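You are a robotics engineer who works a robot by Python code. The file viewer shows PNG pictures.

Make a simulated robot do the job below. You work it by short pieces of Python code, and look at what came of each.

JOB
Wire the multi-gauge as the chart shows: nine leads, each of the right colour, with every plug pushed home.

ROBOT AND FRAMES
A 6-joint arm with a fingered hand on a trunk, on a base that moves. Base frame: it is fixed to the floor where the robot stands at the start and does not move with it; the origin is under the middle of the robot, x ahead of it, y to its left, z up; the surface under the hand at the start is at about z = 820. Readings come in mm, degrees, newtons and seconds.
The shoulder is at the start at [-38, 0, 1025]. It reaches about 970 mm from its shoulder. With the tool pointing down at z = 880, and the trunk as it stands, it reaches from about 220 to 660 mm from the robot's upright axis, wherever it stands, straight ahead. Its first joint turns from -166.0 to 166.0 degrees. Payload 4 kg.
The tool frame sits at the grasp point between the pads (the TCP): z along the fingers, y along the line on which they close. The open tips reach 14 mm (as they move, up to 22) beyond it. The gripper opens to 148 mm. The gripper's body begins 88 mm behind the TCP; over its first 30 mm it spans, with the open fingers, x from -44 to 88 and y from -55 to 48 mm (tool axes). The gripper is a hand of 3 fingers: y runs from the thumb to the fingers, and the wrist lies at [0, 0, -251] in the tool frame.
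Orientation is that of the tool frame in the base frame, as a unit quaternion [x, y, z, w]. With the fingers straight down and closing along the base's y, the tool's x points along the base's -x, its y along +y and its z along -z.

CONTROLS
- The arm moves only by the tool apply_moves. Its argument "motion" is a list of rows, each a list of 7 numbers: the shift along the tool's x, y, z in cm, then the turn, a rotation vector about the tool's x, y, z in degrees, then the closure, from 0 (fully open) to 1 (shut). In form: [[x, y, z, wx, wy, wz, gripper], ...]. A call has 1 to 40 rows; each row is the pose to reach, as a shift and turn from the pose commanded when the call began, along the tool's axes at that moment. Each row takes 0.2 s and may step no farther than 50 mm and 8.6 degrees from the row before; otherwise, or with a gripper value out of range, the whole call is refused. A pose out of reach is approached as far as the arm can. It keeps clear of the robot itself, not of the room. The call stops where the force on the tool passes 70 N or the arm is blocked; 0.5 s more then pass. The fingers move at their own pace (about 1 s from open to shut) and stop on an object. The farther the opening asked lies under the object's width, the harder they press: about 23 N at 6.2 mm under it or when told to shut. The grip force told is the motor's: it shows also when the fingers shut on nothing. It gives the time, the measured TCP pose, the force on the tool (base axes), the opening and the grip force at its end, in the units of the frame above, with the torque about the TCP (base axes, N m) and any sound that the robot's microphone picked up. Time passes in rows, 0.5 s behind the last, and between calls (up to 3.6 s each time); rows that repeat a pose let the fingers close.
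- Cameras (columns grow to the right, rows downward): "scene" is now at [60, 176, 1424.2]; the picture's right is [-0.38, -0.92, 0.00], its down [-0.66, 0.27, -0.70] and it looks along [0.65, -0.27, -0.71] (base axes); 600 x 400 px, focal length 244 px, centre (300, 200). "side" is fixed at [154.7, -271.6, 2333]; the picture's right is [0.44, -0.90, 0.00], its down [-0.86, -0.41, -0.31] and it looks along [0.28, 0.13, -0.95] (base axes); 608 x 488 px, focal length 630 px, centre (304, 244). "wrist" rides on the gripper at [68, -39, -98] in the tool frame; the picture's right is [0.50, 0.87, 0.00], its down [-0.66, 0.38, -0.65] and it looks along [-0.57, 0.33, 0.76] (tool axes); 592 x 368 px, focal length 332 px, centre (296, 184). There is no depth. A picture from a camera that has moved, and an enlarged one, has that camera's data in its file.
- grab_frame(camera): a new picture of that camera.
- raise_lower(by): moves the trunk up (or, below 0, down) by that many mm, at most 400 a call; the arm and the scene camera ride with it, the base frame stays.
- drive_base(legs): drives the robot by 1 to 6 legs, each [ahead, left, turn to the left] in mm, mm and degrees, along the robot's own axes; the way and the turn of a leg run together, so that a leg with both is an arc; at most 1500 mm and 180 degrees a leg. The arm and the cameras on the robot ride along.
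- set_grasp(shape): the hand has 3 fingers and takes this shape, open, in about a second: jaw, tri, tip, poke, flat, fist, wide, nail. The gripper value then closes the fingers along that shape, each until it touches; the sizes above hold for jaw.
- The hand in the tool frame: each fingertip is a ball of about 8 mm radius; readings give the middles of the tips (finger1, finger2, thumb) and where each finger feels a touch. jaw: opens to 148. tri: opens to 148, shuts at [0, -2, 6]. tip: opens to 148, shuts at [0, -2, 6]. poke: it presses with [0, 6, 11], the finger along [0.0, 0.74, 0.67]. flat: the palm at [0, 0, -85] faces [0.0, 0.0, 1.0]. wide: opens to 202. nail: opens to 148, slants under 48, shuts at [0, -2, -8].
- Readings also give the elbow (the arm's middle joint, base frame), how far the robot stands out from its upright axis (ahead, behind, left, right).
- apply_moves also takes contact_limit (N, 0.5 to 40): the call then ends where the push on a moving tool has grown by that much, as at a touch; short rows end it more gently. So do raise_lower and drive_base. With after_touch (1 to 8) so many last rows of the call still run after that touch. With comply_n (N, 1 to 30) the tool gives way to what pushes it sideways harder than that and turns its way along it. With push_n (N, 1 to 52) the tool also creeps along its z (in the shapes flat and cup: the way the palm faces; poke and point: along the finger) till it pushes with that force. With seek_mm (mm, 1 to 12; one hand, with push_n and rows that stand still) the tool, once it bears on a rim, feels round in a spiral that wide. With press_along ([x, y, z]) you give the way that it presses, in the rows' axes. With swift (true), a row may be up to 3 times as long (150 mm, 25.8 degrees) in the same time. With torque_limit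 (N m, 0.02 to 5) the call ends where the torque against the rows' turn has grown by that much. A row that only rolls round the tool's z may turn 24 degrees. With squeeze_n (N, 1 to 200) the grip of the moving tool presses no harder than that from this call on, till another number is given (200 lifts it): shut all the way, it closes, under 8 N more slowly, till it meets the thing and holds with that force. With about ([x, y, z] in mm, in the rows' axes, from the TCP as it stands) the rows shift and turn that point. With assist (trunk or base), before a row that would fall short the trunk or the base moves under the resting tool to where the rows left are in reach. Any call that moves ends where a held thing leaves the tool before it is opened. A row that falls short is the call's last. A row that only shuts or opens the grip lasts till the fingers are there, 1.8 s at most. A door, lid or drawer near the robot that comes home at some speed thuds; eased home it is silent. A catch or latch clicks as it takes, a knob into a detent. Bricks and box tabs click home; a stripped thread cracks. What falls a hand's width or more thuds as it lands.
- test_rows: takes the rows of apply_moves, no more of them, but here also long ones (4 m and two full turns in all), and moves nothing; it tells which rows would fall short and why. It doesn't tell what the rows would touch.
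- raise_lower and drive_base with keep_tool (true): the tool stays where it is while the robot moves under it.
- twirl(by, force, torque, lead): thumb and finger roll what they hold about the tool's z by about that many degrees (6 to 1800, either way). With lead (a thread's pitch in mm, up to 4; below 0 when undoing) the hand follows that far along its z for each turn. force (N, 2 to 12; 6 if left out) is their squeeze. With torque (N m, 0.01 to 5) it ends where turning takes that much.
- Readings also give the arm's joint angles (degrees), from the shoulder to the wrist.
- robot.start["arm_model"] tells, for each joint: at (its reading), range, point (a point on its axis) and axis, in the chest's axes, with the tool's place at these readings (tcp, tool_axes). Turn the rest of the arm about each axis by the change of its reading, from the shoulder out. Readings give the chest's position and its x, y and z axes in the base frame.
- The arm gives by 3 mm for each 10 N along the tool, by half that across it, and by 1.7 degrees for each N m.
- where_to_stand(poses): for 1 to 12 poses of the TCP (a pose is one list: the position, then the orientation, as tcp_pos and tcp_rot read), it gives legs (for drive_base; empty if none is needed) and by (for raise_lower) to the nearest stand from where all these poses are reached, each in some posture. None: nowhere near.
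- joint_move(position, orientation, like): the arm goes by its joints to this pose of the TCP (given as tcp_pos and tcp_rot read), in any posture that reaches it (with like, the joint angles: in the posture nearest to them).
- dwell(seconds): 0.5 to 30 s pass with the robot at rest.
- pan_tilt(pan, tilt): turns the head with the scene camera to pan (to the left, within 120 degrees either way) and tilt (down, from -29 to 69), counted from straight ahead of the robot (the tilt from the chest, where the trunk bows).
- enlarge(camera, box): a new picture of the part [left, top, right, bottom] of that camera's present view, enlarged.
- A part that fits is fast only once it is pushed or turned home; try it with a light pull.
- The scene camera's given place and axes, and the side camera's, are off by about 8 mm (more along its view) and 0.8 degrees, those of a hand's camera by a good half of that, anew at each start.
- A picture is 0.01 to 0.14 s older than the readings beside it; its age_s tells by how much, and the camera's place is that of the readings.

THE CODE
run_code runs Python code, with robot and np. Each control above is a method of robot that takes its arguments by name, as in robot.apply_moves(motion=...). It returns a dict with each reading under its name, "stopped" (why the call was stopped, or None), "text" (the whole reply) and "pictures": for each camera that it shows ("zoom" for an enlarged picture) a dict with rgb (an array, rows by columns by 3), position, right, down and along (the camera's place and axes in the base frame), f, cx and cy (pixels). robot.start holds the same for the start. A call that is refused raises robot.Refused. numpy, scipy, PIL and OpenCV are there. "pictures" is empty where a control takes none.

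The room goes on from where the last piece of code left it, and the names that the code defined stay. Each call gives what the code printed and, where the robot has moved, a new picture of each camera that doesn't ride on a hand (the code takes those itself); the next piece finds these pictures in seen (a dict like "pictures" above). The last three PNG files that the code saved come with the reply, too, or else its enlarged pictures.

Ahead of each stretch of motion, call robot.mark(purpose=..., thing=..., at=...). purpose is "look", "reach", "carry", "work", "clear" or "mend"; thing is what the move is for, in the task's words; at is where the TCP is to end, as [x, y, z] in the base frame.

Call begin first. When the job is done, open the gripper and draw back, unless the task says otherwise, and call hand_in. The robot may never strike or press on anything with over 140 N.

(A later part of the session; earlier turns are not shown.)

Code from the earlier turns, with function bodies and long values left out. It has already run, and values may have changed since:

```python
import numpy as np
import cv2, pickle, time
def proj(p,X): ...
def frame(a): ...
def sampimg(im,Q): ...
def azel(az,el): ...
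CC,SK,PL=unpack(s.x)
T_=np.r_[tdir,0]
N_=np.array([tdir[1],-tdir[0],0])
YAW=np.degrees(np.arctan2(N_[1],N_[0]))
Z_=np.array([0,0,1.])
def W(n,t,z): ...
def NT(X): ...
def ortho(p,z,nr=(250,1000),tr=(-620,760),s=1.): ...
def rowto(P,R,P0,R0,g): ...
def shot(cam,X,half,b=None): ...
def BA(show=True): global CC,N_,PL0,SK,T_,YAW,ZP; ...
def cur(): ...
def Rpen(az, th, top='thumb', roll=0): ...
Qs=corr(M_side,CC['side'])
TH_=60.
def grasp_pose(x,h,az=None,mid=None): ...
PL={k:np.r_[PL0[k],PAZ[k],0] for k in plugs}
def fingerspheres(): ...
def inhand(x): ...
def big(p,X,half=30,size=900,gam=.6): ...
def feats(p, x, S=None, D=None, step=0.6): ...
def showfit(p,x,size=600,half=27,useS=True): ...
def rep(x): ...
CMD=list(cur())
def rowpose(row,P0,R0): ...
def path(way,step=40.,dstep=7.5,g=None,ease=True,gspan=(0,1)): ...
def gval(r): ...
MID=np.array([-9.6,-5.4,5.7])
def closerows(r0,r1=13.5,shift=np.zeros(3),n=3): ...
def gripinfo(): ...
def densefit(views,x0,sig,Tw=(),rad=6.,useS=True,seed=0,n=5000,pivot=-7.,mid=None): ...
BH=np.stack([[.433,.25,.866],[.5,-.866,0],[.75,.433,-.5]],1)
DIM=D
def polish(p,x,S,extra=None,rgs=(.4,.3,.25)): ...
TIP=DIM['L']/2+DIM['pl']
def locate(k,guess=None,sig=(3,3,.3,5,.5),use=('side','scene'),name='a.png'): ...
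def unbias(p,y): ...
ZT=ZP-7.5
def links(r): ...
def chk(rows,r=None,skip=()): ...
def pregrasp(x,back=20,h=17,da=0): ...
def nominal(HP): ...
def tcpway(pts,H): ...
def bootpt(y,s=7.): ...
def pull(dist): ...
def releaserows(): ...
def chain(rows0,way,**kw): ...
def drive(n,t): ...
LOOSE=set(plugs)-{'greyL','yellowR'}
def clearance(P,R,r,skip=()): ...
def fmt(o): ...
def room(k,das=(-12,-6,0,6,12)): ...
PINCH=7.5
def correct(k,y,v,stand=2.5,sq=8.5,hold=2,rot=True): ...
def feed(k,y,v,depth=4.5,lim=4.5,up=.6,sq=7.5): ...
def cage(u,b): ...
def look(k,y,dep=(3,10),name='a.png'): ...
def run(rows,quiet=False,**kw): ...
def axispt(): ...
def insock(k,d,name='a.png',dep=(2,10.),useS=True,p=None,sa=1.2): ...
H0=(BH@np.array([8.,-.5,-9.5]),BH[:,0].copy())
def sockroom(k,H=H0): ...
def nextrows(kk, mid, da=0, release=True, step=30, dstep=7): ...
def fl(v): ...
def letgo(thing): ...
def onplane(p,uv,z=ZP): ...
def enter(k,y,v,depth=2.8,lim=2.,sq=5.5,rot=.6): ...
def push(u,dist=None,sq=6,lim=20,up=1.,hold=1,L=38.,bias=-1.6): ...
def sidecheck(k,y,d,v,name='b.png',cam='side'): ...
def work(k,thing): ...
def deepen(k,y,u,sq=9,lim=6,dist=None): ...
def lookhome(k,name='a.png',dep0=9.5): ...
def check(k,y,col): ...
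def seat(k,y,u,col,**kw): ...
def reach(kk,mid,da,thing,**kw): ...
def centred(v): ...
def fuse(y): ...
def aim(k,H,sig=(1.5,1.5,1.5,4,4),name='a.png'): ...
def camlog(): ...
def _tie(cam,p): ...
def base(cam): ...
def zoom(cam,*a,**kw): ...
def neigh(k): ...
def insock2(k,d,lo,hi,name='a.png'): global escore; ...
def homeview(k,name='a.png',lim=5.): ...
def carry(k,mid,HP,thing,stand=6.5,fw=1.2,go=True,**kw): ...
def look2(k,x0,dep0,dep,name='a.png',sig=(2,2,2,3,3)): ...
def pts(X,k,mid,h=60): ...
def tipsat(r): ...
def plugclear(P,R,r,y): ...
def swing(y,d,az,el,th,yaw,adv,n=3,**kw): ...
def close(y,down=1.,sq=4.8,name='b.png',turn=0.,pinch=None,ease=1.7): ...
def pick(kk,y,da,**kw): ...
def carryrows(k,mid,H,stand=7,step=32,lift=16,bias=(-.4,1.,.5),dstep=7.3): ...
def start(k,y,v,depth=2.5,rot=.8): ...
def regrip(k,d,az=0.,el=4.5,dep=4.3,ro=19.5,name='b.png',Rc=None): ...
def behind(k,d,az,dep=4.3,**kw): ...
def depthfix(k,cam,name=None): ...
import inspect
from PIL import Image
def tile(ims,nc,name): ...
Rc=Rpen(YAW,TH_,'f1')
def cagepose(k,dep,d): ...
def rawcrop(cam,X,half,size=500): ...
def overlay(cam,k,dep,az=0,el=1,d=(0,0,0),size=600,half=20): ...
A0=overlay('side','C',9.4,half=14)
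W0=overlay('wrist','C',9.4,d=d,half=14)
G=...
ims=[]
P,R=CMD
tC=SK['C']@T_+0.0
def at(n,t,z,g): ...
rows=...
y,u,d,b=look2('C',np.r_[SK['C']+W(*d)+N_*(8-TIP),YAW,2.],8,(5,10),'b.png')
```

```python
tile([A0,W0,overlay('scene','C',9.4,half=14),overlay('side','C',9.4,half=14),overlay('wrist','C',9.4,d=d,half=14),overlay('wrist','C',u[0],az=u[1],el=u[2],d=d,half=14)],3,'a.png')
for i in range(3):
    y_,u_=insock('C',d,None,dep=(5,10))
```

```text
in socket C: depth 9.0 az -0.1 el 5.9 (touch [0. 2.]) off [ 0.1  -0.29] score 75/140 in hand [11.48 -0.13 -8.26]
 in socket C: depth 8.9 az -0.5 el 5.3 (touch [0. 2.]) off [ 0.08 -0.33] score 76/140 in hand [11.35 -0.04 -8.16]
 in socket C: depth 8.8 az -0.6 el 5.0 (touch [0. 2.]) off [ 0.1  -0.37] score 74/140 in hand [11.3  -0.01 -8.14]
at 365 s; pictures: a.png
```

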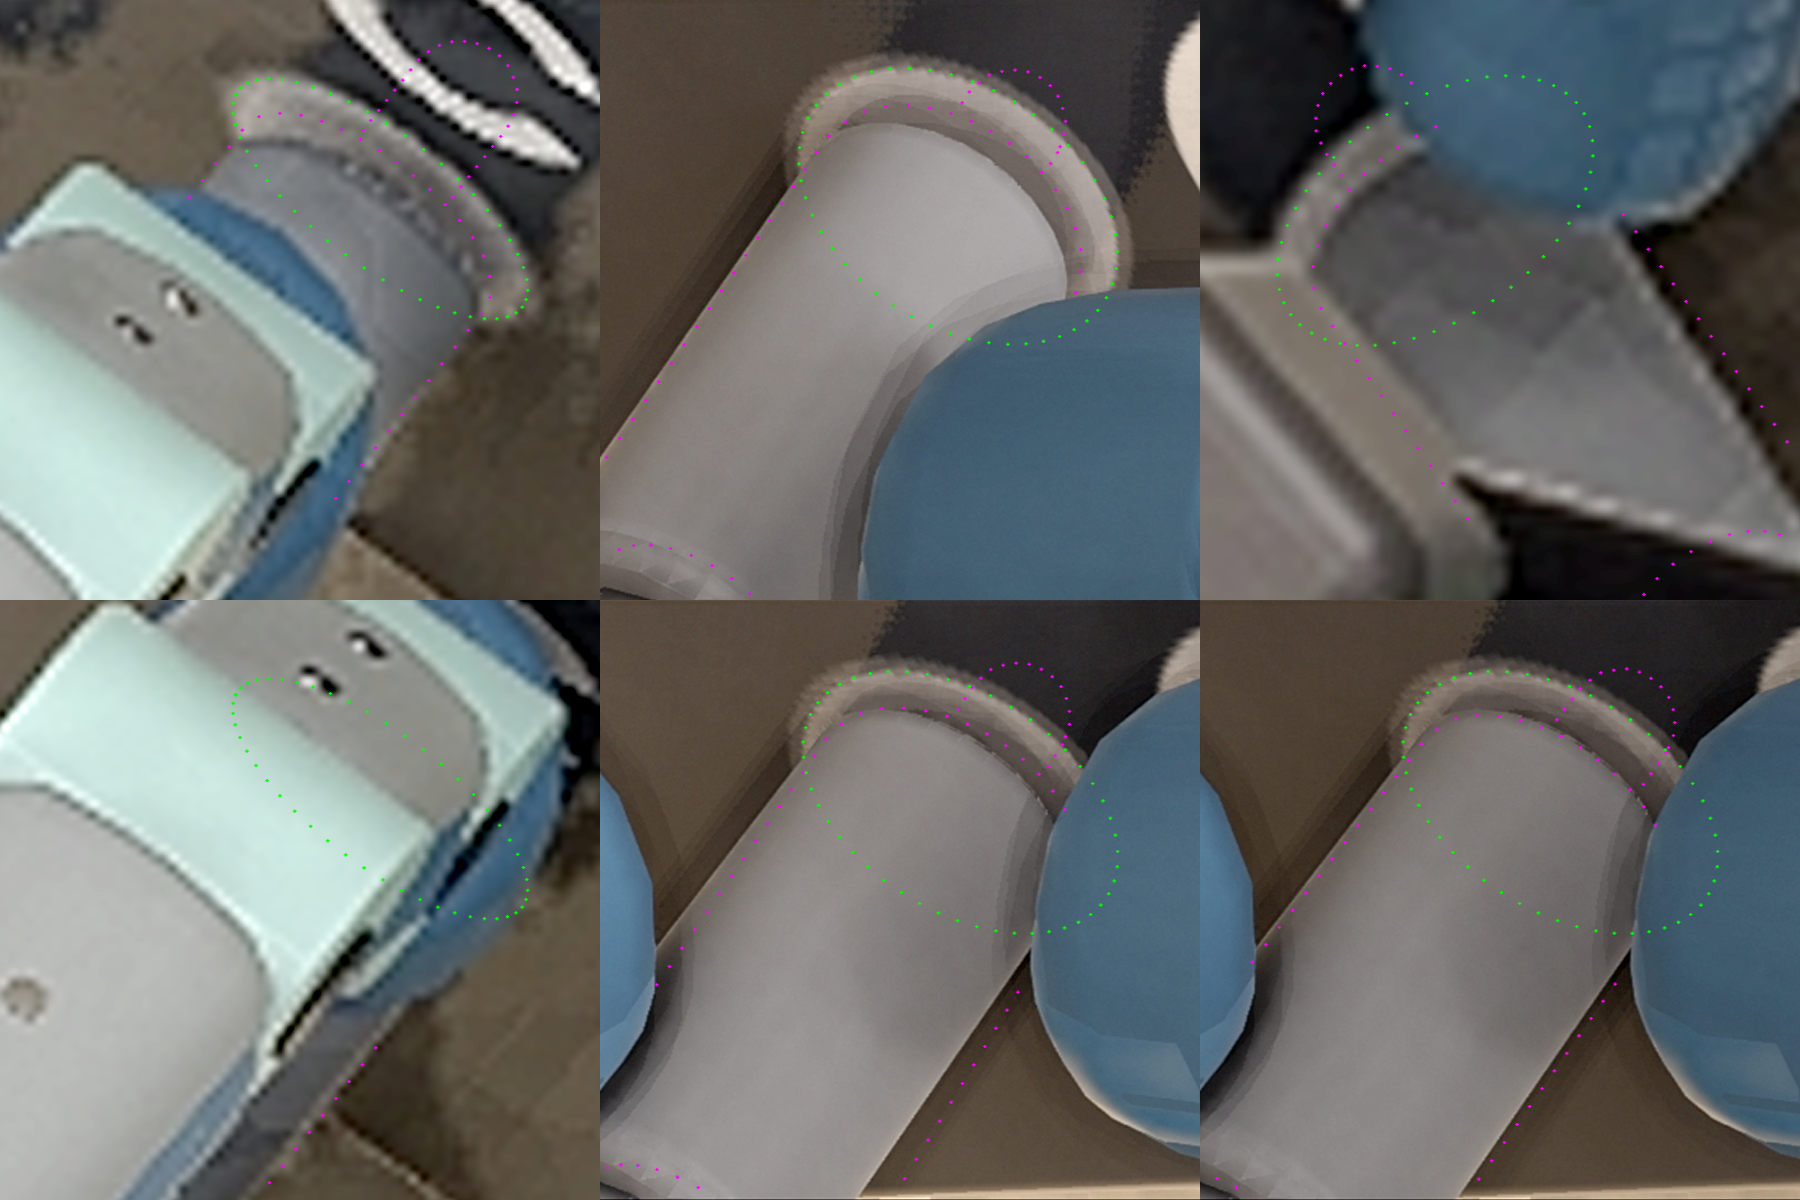

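```python
P,R=CMD
rows=[rowto(P+W(.8,-.3,.6),R,P,R,gval(15.5)),rowto(P+W(1.2,-.5,1.),R,P,R,1.),rowto(P+W(1.2,-.5,1.),R,P,R,1.)]+[rowto(P+W(1.2+s,-.7,1.+min(s,2)*.5),R,P,R,1.) for s in(1.3,2.6,3.9,5.2,5.2)]
robot.mark(purpose='work',thing='grey plug at C: square it and press it flush',at=fl(rowpose(rows[-1],P,R)[0]))
r=run(rows,squeeze_n=8,contact_limit=9); gripinfo(); print(r.get('heard'))
y,u,d=look('C',y,dep=(6,10),name='b.png')
tile([overlay('scene','C',9.4,half=14),overlay('side','C',9.4,half=14),overlay('wrist','C',9.4,d=d,half=14)],3,'a.png')
```

```text
t 367.0 ntz [ 771.34 -121.87  873.6 ] err [-0.06 -1.22  1.3 ] [ 0.23 -0.02 -0.04] F [-0.51  1.32  1.5 ] gap 10.3 gf 8.4 stop   
 tips(fw,left,up) [[2.0, 0.6, 0.0], [0.7, -10.6, -5.9], [0.8, 11.0, -8.6]] sep 21.6 touch [None, [4.8, -5.8, -10.1], [1.4, 5.8, -10.3]] gf 8.4
None
 panel shift [-0.56 -1.03  1.2 ] sd [0.19 0.06 0.22] {'C': [(0, 0, None), (19, 23, -0.05)], 'B': [(86, 90, 0.01), (85, 90, 0.01)]}
 in socket C: depth 9.0 az 2.7 el 4.4 (touch [ 2.8 -0.8]) off [-0.08  0.01] score 36/80 in hand [  6.15   0.11 -11.51]
 boot in hand [-14.27  -0.89 -13.08]
at 367 s; pictures: scene, side, b.png, a.png
```

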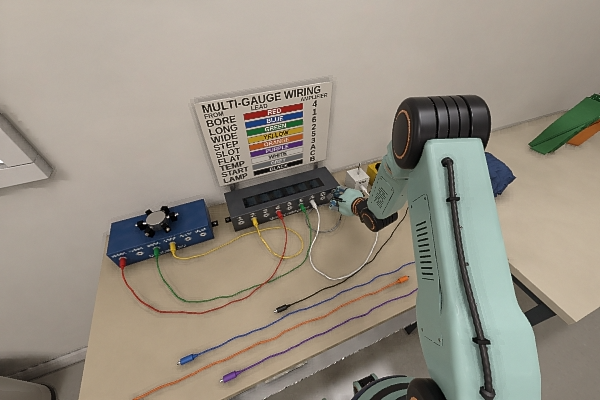

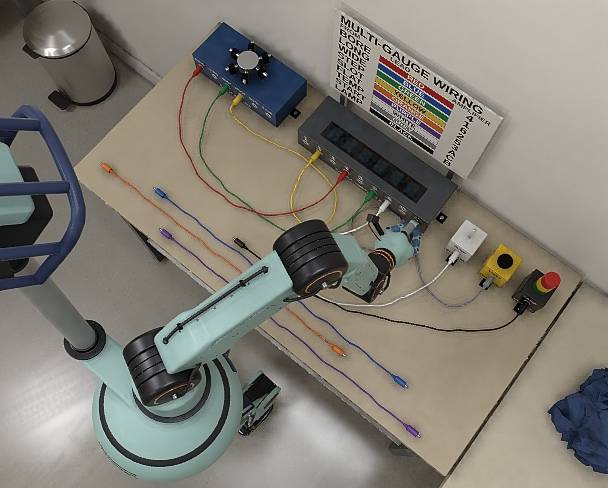

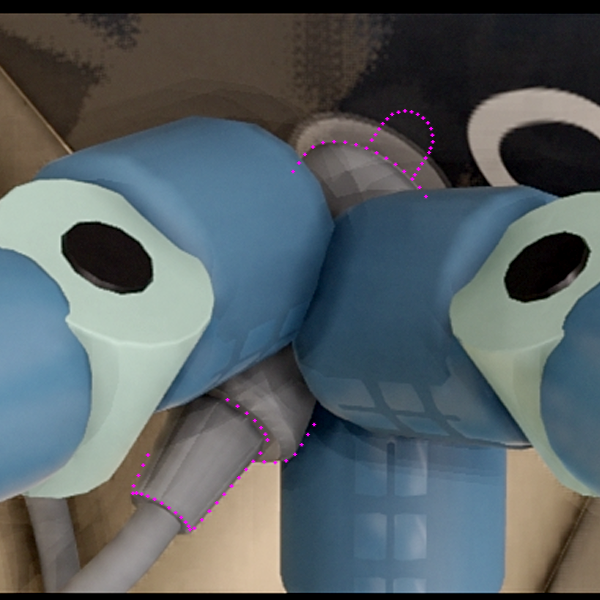

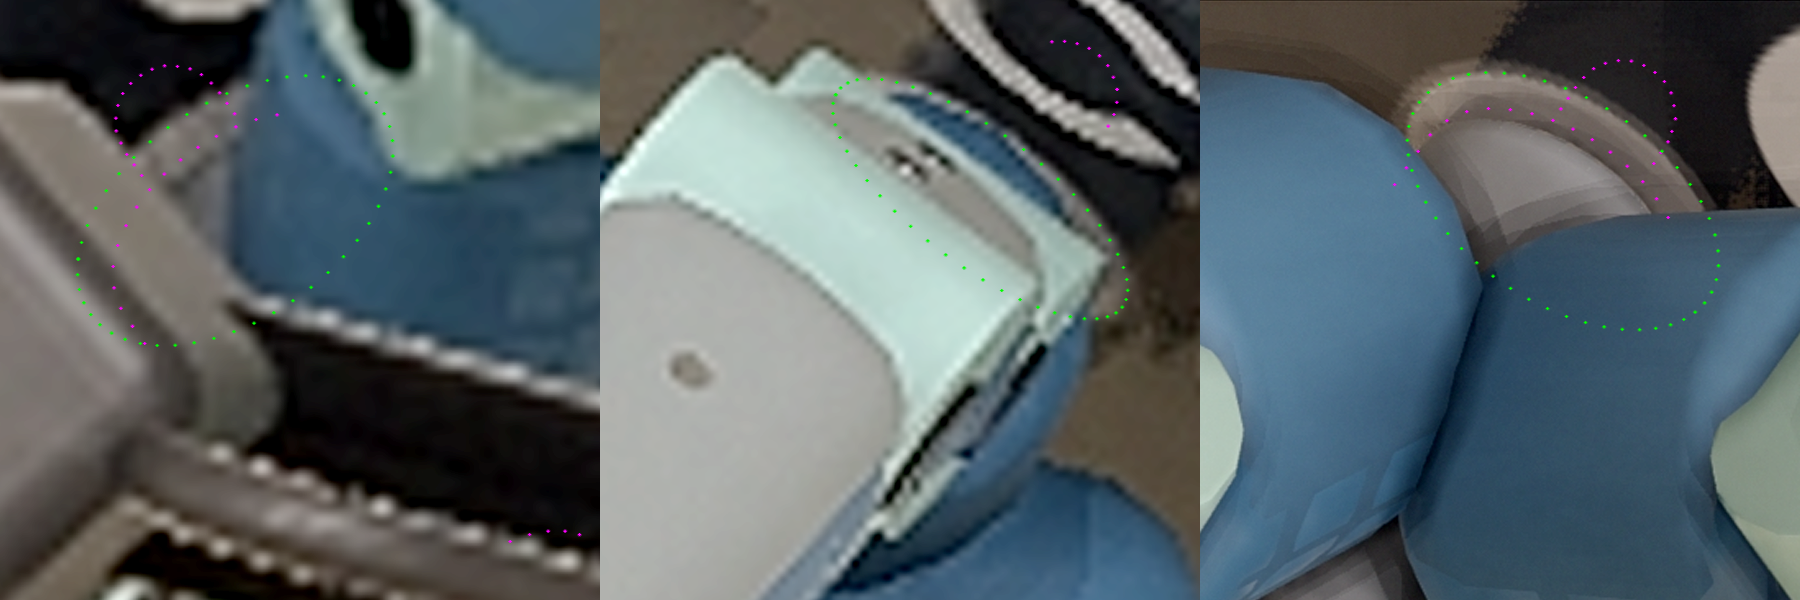

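```python
P,R=CMD
rows=[rowto(P+W(-2,.3,0),R,P,R,gval(14.5)),rowto(P+W(-8,.5,2),R,P,R,gval(17.5)),rowto(P+W(-18,.5,8),R,P,R,gval(20)),rowto(P+W(-30,2,18),R,P,R,gval(21.5)),rowto(P+W(-38,4,24),R,P,R,gval(21.5))]
chk(rows)
robot.mark(purpose='clear',thing='grey plug at C',at=fl(rowpose(rows[-1],P,R)[0]))
r=run(rows)
y,u,d,b=look2('C',np.r_[SK['C']+W(*d)+N_*(8.8-TIP),YAW,2.],8.8,(5,10),'b.png')
tile([overlay('scene','C',9.4,half=14),overlay('side','C',9.4,half=14),overlay('wrist','C',9.4,d=d,half=14),overlay('scene','A',9.4,half=14),overlay('side','A',9.4,half=14),overlay('side','START',9.4,half=14)],3,'a.png')
```

```text
5 rows; clearance {'amp': (0.5, 0, 0), 'plugC': (-3.1, 42, 0), 'table': (31.2, 27, 0)} | every row is in reach
t 368.5 ntz [ 735.45 -116.5   896.6 ] err [2.05 0.16 0.3 ] [ 0.05 -0.09 -0.15] F [ 0.09 -0.39 -0.5 ] gap 26.2 gf 0.1 stop   
 plug c [ 778.95 -121.01  860.31] az 1.4 el 1.5 tip [ 801.83 -120.47  860.92] sc 90.0 res 0.027 254 in hand [ 43.45  -4.43 -36.35] [1.52 1.41]
 panel shift [0.09 0.12 0.32] sd [0.16 0.06 0.16] {'C': [(0, 0, None), (42, 47, -0.02)], 'B': [(86, 90, 0.01), (85, 90, 0.01)]}
 in socket C: depth 9.7 az 3.2 el 4.9 (touch [0. 2.]) off [-0.02 -0.03] score 85/132 in hand [ 43.35  -4.   -35.56]
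 boot in hand [ 22.96  -5.18 -37.29]
at 369 s; pictures: scene, side, b.png, a.png
```

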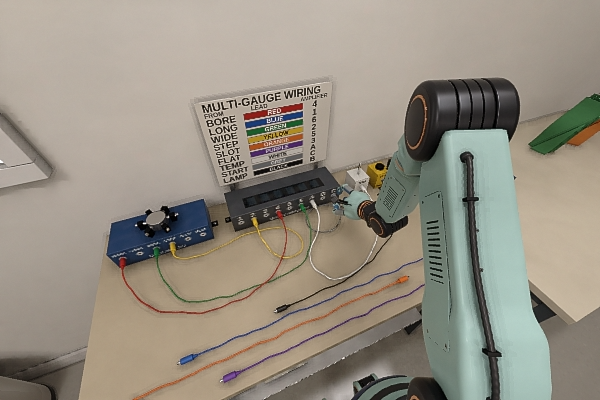

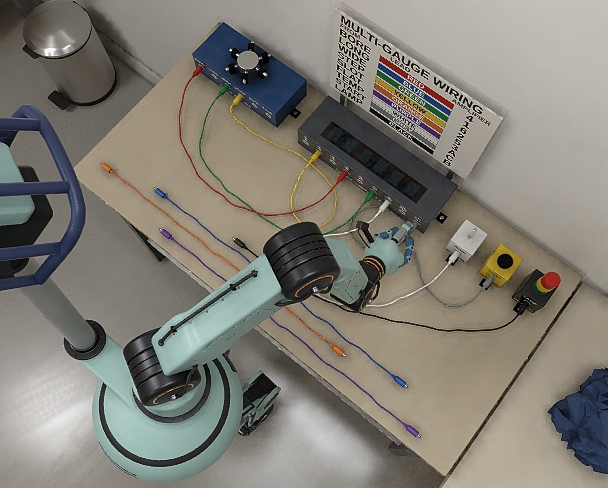

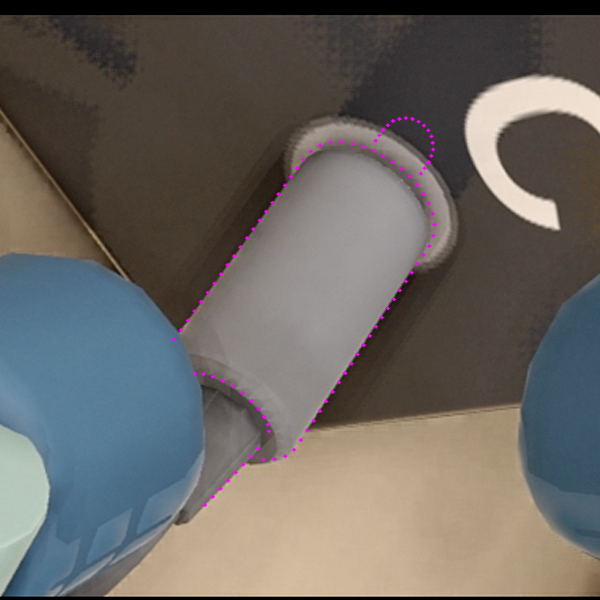

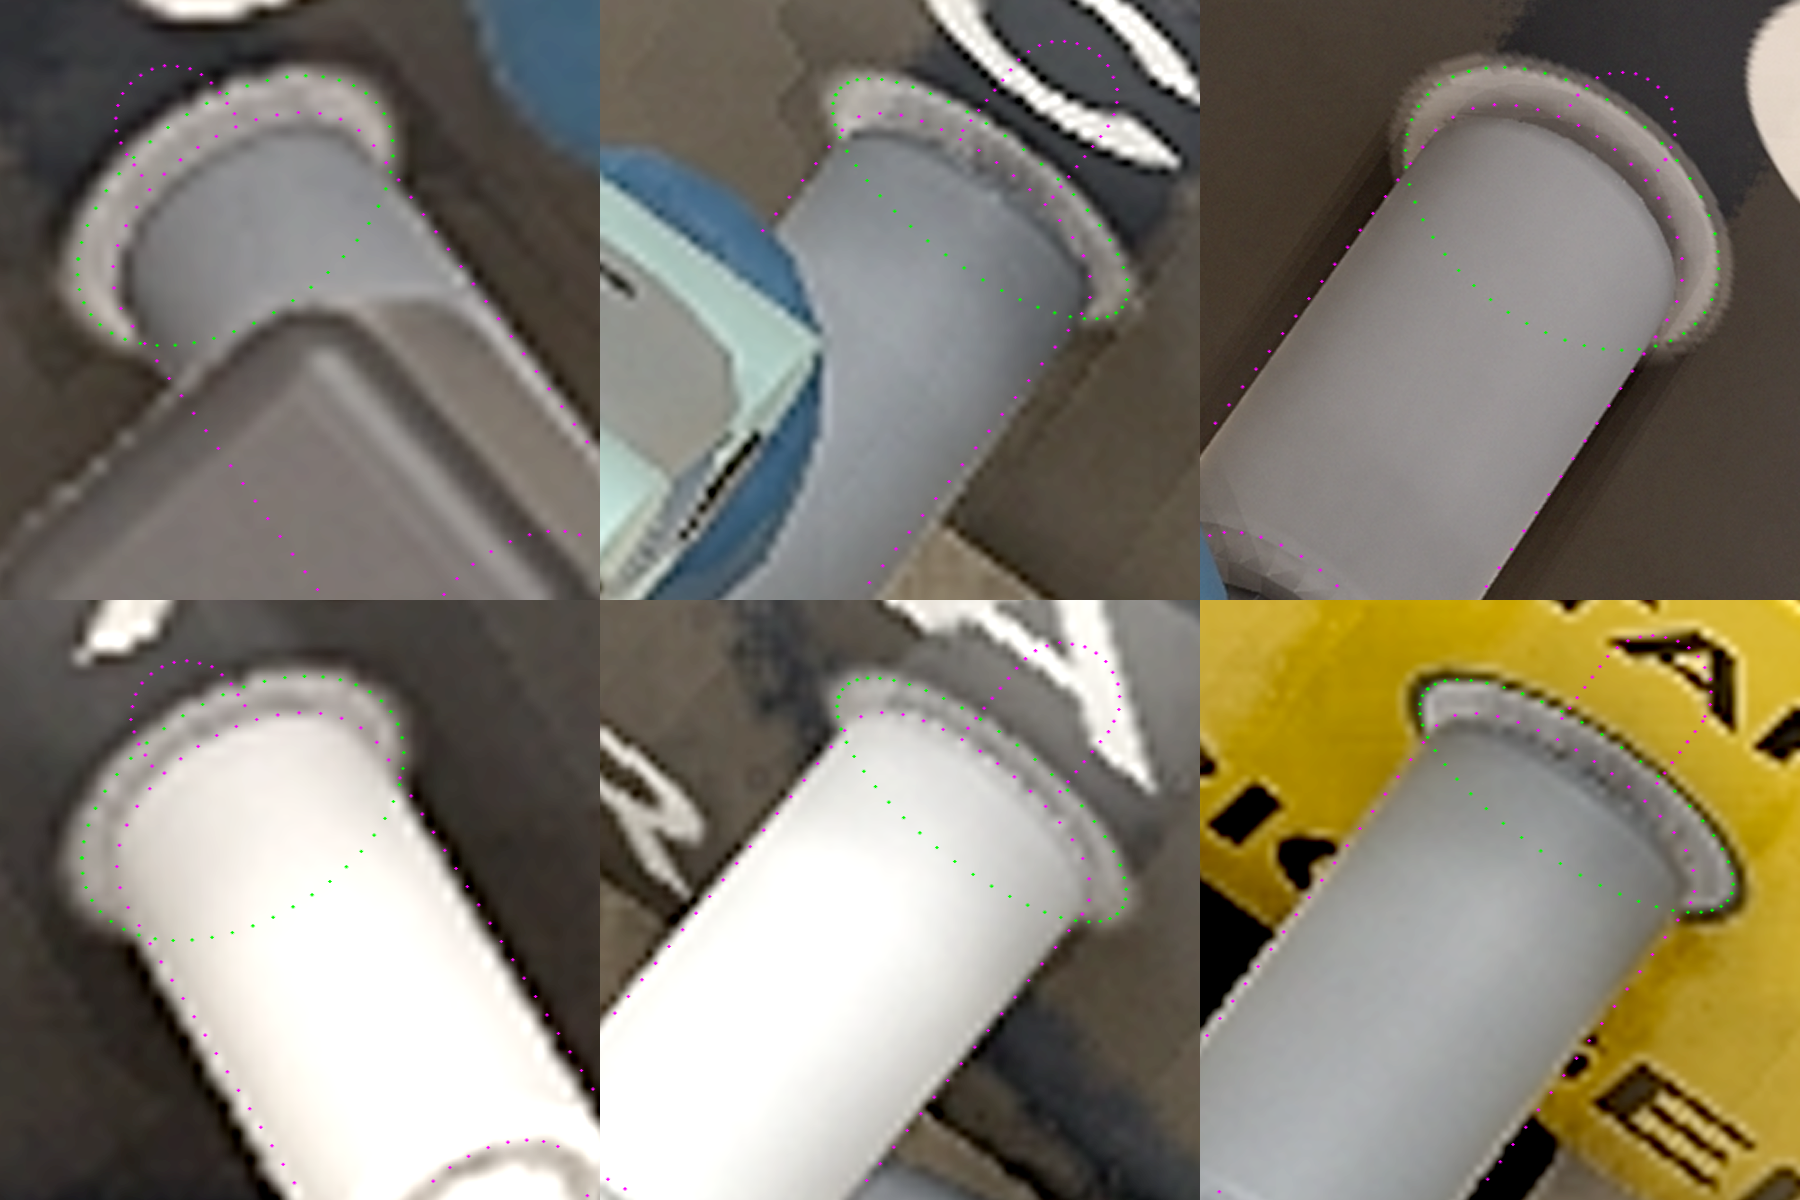

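```python
locate('blackL',np.r_[W(484,199,ZP),YAW+90,0],use=('side','scene'))
sockroom('B'); room('blackL')
```

```text
side blackL c [483.8  197.14 828.68] az 89.0 el -0.0 tip [484.2  220.04 828.66] 0.68
scene blackL c [483.93 197.01 828.66] az 89.3 el -0.2 tip [484.2  219.9  828.57] 0.7
-10 feed {'amp': (4.7, 0), 'plugC': (9.4, 27), 'plugA': (1.1, 50), 'table': (30.2, 27)} open {'amp': (2.6, 0), 'plugC': (8.3, 26), 'plugA': (-0.3, 50), 'table': (28.9, 21)}
0 feed {'amp': (4.7, 0), 'plugC': (2.7, 27), 'plugA': (8.2, 48), 'table': (30.2, 27)} open {'amp': (2.6, 0), 'plugC': (1.4, 27), 'plugA': (6.1, 47), 'table': (28.9, 21)}
10 feed {'amp': (4.8, 0), 'plugC': (-3.6, 29), 'plugA': (13.6, 44), 'table': (30.2, 27)} open {'amp': (2.8, 0), 'plugC': (-5.5, 27), 'plugA': (11.0, 43), 'table': (28.9, 21)}
cage {'plugC': (13.3, 25), 'plugA': (14.4, 45), 'table': (20.8, 21)} home {'amp': (13.5, 0), 'plugC': (8.2, 27), 'plugA': (12.4, 47), 'table': (27.7, 27)}
-12 {'table': (-1.8, 21)} {'table': (-3.1, 27)}
-6 {'table': (-1.8, 21)} {'table': (-3.1, 27)}
0 {'table': (-1.8, 21)} {'table': (-3.1, 27)}
6 {'table': (-1.8, 21)} {'table': (-3.1, 27)}
12 {'table': (-1.8, 21)} {'table': (-3.1, 27)}
at 369 s; pictures: a.png
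```

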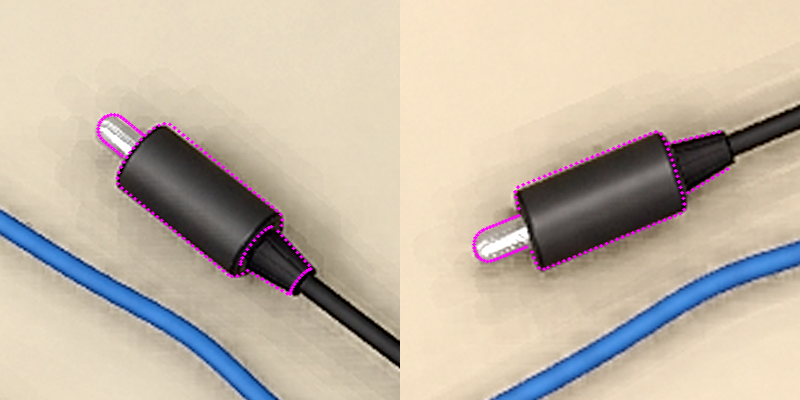

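```python
def topview(X,half=45,z=None,cam='side',s=8):
    p=shot(cam,X,half*1.1); c=NT(X); return ortho(p,ZT+3 if z is None else z,nr=(int(c[0]-half),int(c[0]+half)),tr=(int(c[1]-half*1.2),int(c[1]+half*1.2)),s=s),c
def fingerdots(im,c,P,R,r,half=45,s=8):
    im=im.copy()
    for l in links(r)[:63]:
        X=NT(P+R@l[:3]); rad=l[3]-1.5; h=X[2]-(ZT+4.5)
        if h<rad: cv2.circle(im,(int((int(c[1]+half*1.2)-X[1])*s),int((int(c[0]+half)-X[0])*s)),int(np.sqrt(rad**2-max(h,0)**2)*s),(255,0,255),1)
    return im
im,c=topview(PL['blackL'][:3])
tile([fingerdots(im,c,*grasp_pose(PL['blackL'],.5,az=PL['blackL'][3]-3,mid=MID),rr) for rr in(21.5,18)],2,'a.png')
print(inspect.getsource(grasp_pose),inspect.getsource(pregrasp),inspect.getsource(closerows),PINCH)
```

```text
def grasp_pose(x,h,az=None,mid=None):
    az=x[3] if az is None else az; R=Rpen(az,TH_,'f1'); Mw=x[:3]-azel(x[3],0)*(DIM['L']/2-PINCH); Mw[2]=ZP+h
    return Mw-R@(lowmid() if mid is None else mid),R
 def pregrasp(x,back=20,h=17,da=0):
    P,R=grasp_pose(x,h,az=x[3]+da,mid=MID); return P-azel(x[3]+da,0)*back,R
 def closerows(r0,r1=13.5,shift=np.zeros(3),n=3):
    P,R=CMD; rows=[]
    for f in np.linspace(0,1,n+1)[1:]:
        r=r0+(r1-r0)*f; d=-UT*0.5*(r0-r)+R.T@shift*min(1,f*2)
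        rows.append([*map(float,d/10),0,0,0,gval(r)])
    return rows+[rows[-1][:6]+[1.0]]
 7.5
at 369 s; pictures: a.png
```

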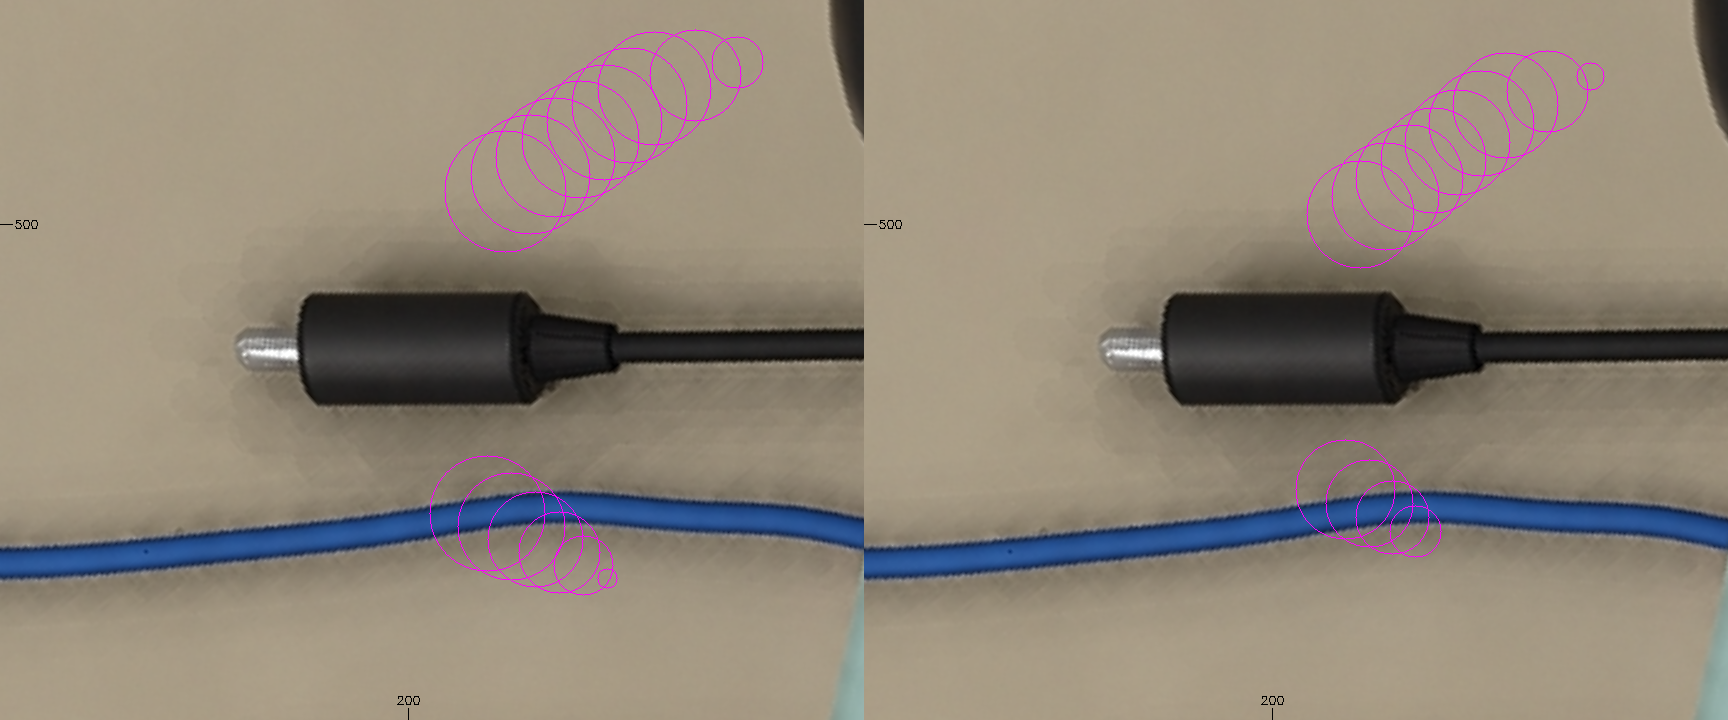

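```python
k='B'; kk='blackL'
mid=[(712,-95,92,10),(640,-20,90,42),(545,95,68,74)]
y=reach(kk,mid,-5,'black lead, left plug',step=42,dstep=7.5)
tile([depthfix('C','side'),depthfix('C','scene'),depthfix('START','side'),depthfix('START','scene')],4,'b.png')
```

```text
15 rows; clearance {'table': (14.7, 21, 14)} | every row is in reach
t 371.9 ntz [481.63 172.1  858.4 ] err [-0.2   0.41  0.34] [ 0.17 -0.18  0.11] F [0.64 0.35 0.  ] gap 26.3 gf 0.0 stop   
 table blackL c [485.31 199.31 825.67] az 91.5 el 1.7 tip [484.72 222.2  826.33] moved [ 1.38  2.31 -2.99] 2.2 sc 95.6 res 0.039 236
C side ring beyond face [-1.26  0.15  0.  ] face [ 1.57 -0.13  0.19] az 2.3 el 2.7 n 33 37 sc 94.1
C scene ring beyond face [ 1.23 -0.06  0.  ] face [-1.4   0.1   0.15] az -0.0 el 0.1 n 34 50 sc 99.1
START side ring beyond face [ 1.34 -0.    0.  ] face [-1.49 -0.05  0.23] az -0.7 el 0.9 n 31 39 sc 128.7
START scene ring beyond face [ 0.21 -1.03  0.  ] face [-1.84 -1.    0.22] az 0.5 el 1.7 n 19 31 sc 5.0
at 372 s; pictures: scene, side, a.png, b.png
```

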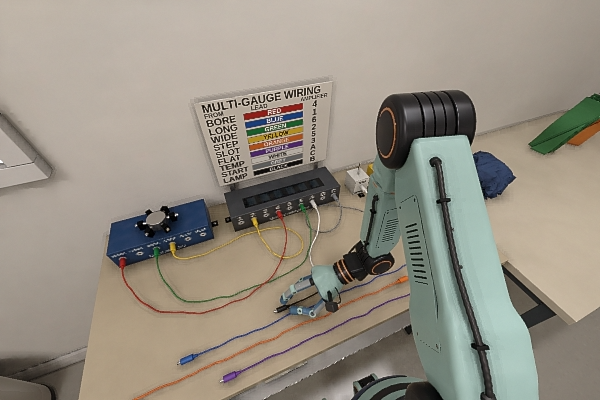

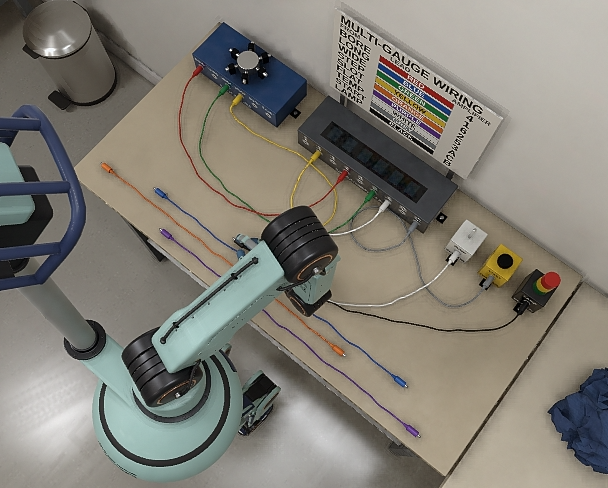

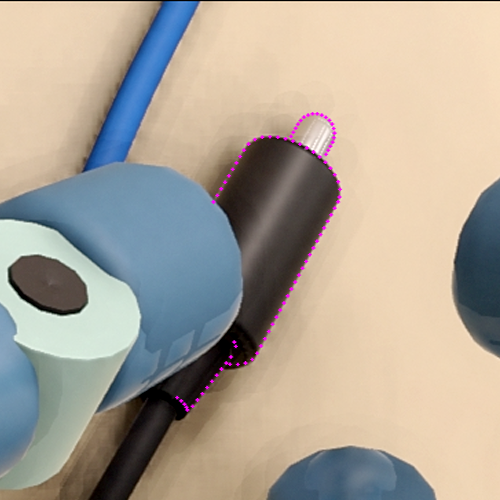

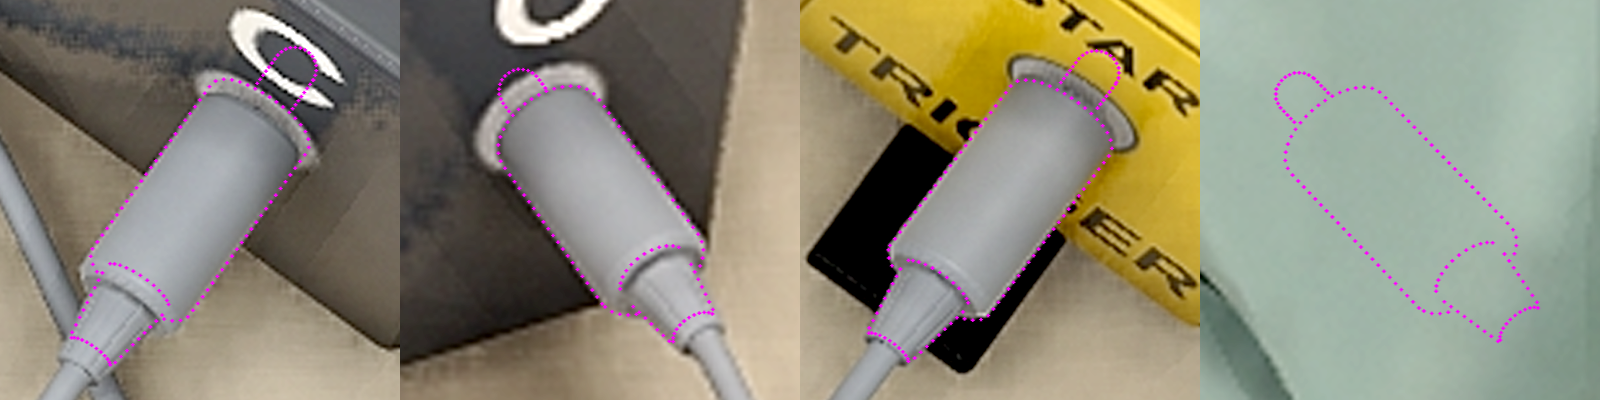

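```python
def rect(k,cam='side'):
    p=shot(cam,SK[k]-N_*18,28); s_=np.arange(-44,6,.07); v_=np.arange(11,-11,-.07)
    im=sampimg(p['rgb'],proj(p,SK[k]+N_*s_[None,:,None]+T_*v_[:,None,None])).astype(np.float32); im=np.clip(im*1.35,0,255).astype(np.uint8).copy()
    x=np.r_[SK[k]-N_*13.5,YAW,1.]; Lp,Nn,I,kk_=feats(p,x,None,step=1.); a,e1,e2=frame(azel(YAW,1.)); X=x[:3]+Lp@np.stack([a,e1,e2])
    e=X-p['position']; Xp=p['position']+e*((SK[k][2]-p['position'][2])/e[:,2])[:,None]; q=np.array([NT(v-SK[k]) for v in Xp])
    for n_,t_,_ in q: cv2.circle(im,(int((n_+44)/.07),int((11-t_)/.07)),1,(255,0,255),-1)
    cv2.putText(im,k,(5,25),0,.9,(0,0,0),2); return im
tile([rect(k_) for k_ in('C','START','A','TEMP','6','LAMP','4','2')],2,'a.png')
```

```text
at 372 s; pictures: a.png
```

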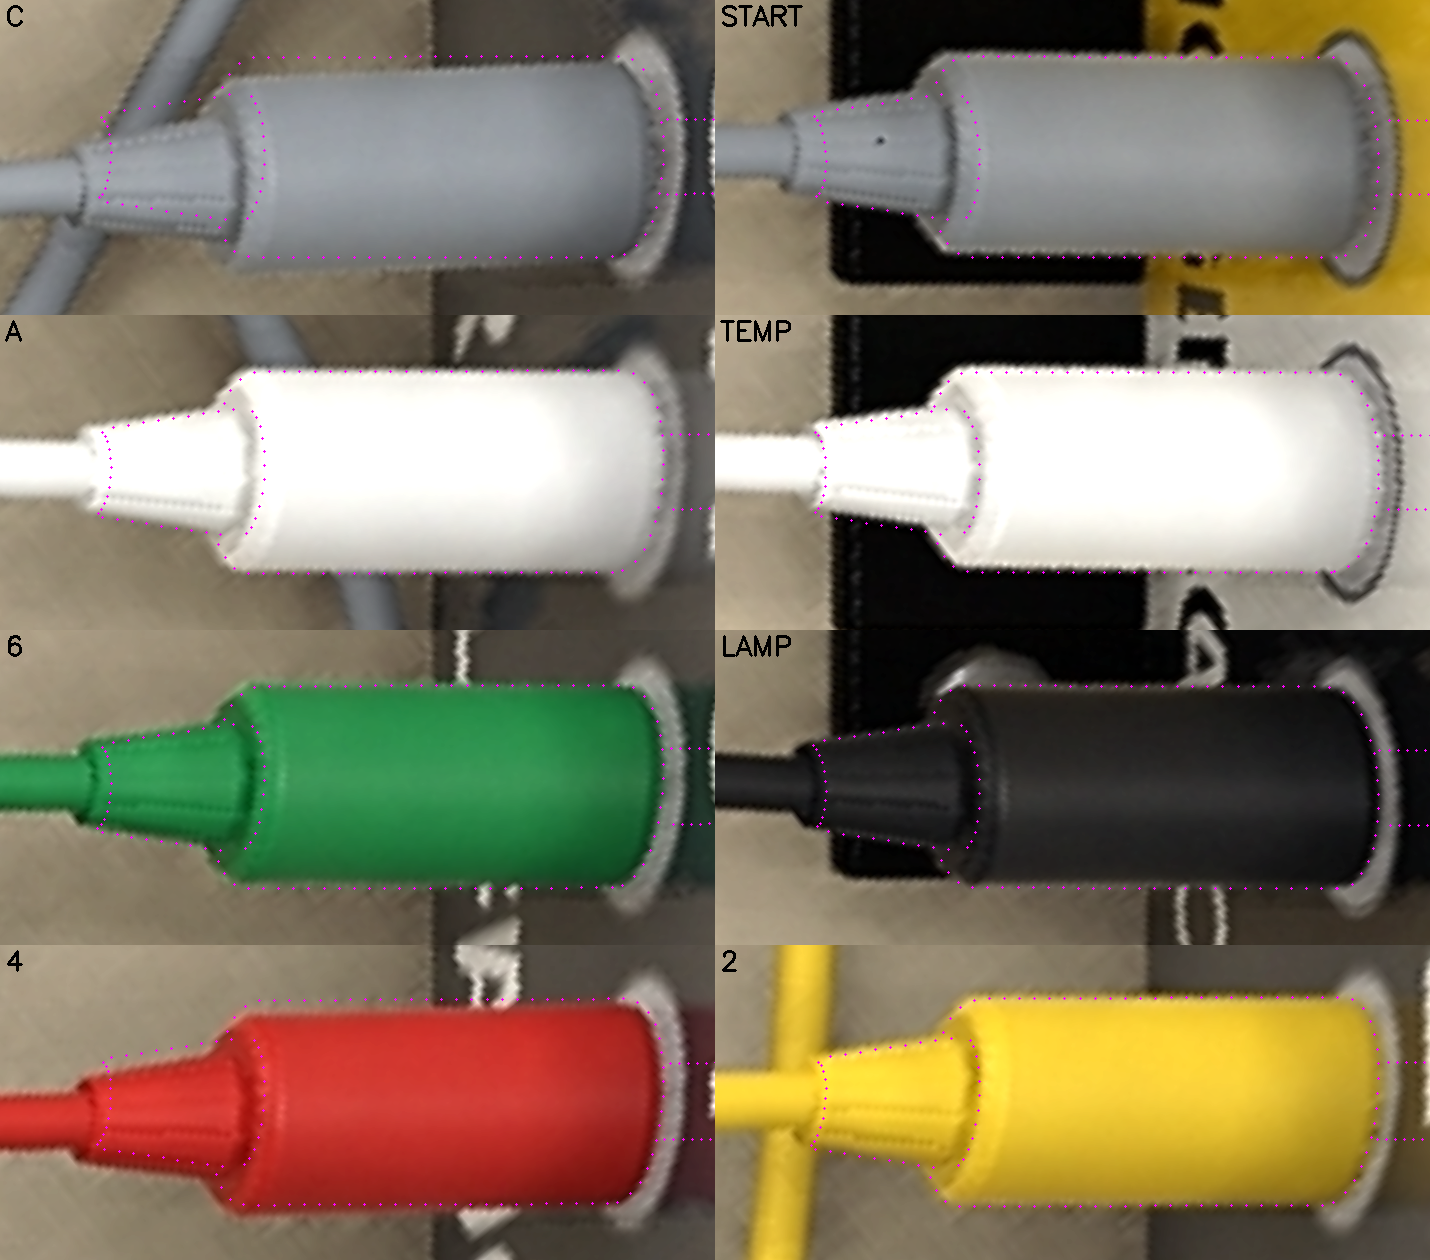

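```python
def descend2(x,nudge,hn=5.5,over=3.,lim=6,da=0,name='a.png'):
    R=Rpen(x[3]+da,TH_,'f1'); Mw=x[:3]-azel(*x[3:])*(DIM['L']/2-PINCH); Mw[2]+=1.3
    P=Mw-R@MID; P=CMD[0]+(P-cur()[0]); a=azel(x[3]+da,0); e=np.cross(Z_,a)*nudge
    rows=path([(P+Z_*(hn+5)-a*3,R),(P+Z_*(hn+.7)+e*.3,R),(P+Z_*hn+e*.95,R),(P+Z_*2+e,R),(P-Z_*over+e,R)],step=5,dstep=3,ease=False)
    r=run(rows,contact_limit=lim); gripinfo()
    x=x.copy(); x[:3]+=e*.6
    pw=shot('wrist',x[:3],28); xs,sc,q=densefit([pw],x,[3,3,1.5,7,1.5],pivot=0); y,m,n,sdv=polish(pw,xs,fingerspheres())
    if name: Image.fromarray(showfit(pw,y,500,36)).save(name)
    y=unbias(pw,y); H=inhand(y); print(' at table',rep(y),'sc',sc,m,n,'in hand',H[0]@BH,np.degrees(H[1]@BH)[1:])
    return y
y0=y.copy(); y0[:3]=y[:3]*.4+PL['blackL'][:3]*.6; y0[3]=(y[3]+PL['blackL'][3])/2; y0[4]=0; print(rep(y0))
y=descend2(y0,-13.,da=-7)
im,c=topview(PL['blackL'][:3]); Image.fromarray(im).save('b.png')
```

```text
c [484.49 197.93 827.46] az 90.4 el 0.0 tip [484.32 220.83 827.46]
t 374.5 ntz [498.37 189.13 840.3 ] err [ 0.78 -1.47  0.  ] [ 0.09 -0.09 -0.06] F [0.03 0.31 2.8 ] gap 26.7 gf 0.0 stop stopped in row 9: the force on the tool changed by as much as was aske  
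 tips(fw,left,up) [[15.7, 0.7, 15.0], [0.4, -18.4, -11.3], [-0.4, 17.9, -11.7]] sep 36.3 touch [None, None, [4.5, 16.5, -21.2]] gf 0.0
 at table c [496.41 194.33 827.92] az 86.3 el 0.1 tip [497.89 217.18 827.94] sc 105.7 0.04 273 in hand [  4.91   2.56 -12.39] [ 2.93 -0.03]
at 375 s; pictures: scene, side, a.png, b.png
```

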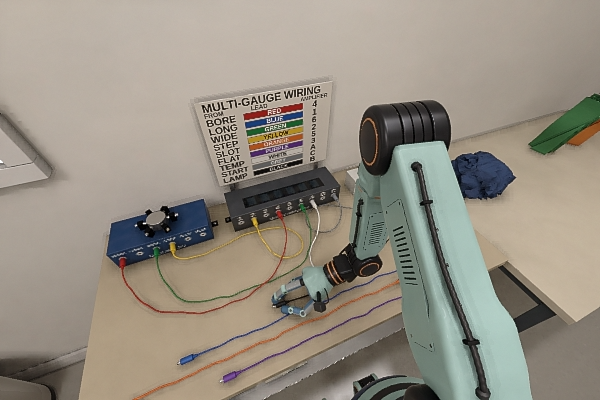

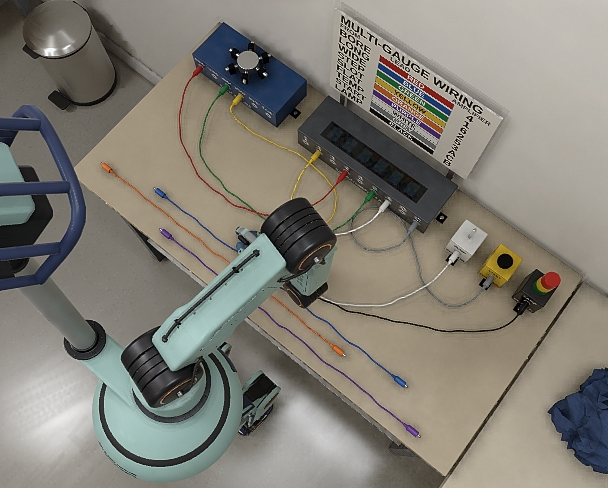

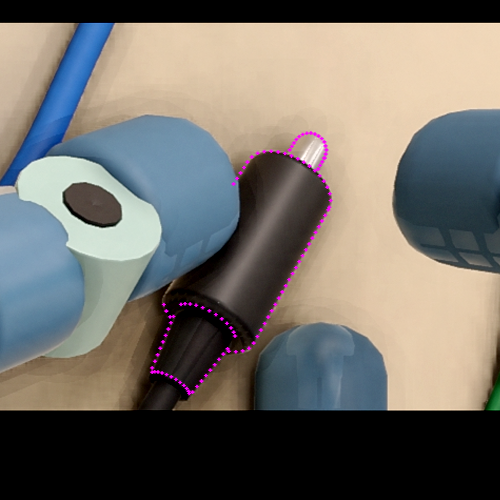

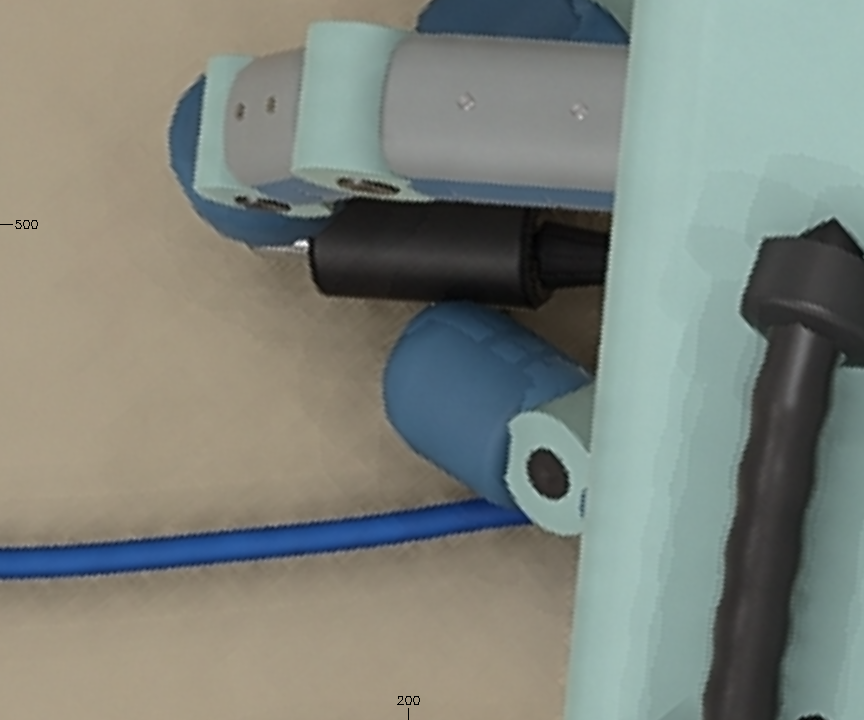

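```python
y=close(y,down=1.,sq=4.8); LOOSE.discard(kk); HP=inhand(y)
mid=[(500,150,42,86),(530,80,70,74),(600,0,90,48),(690,-62,85,14),(742,-77,58,0)]
rows,H,_=carry('B',mid,HP,'black lead, left plug to B',go=False,step=38,bias=(-1,0,.8))
```

```text
above axis [1.1 0.7] shift 2.5 -0.3
t 376.4 ntz [495.3  187.72 837.9 ] err [ 0.42 -1.12  0.03] [ 0.09 -0.09 -0.06] F [-0.24  0.15  0.9 ] gap 17.6 gf 2.6 stop   
 tips(fw,left,up) [[9.2, -0.2, 8.7], [1.8, -14.0, -7.4], [-0.1, 13.2, -8.8]] sep 27.2 touch [None, [1.0, -6.5, -9.6], [1.4, 7.4, -10.7]] gf 2.6
 plug c [497.27 195.27 828.49] az 87.7 el 0.8 tip [498.17 218.15 828.83] sc 80.1 res 0.062 225 in hand [ 7.71 -1.07 -9.43] [4.37 0.75]
20 rows; clearance {'table': (-1.4, 27, 0), 'plugC': (15.0, 26, 19), 'plugA': (13.0, 47, 19)} | every row is in reach
not run
at 376 s; pictures: scene, side, b.png
```

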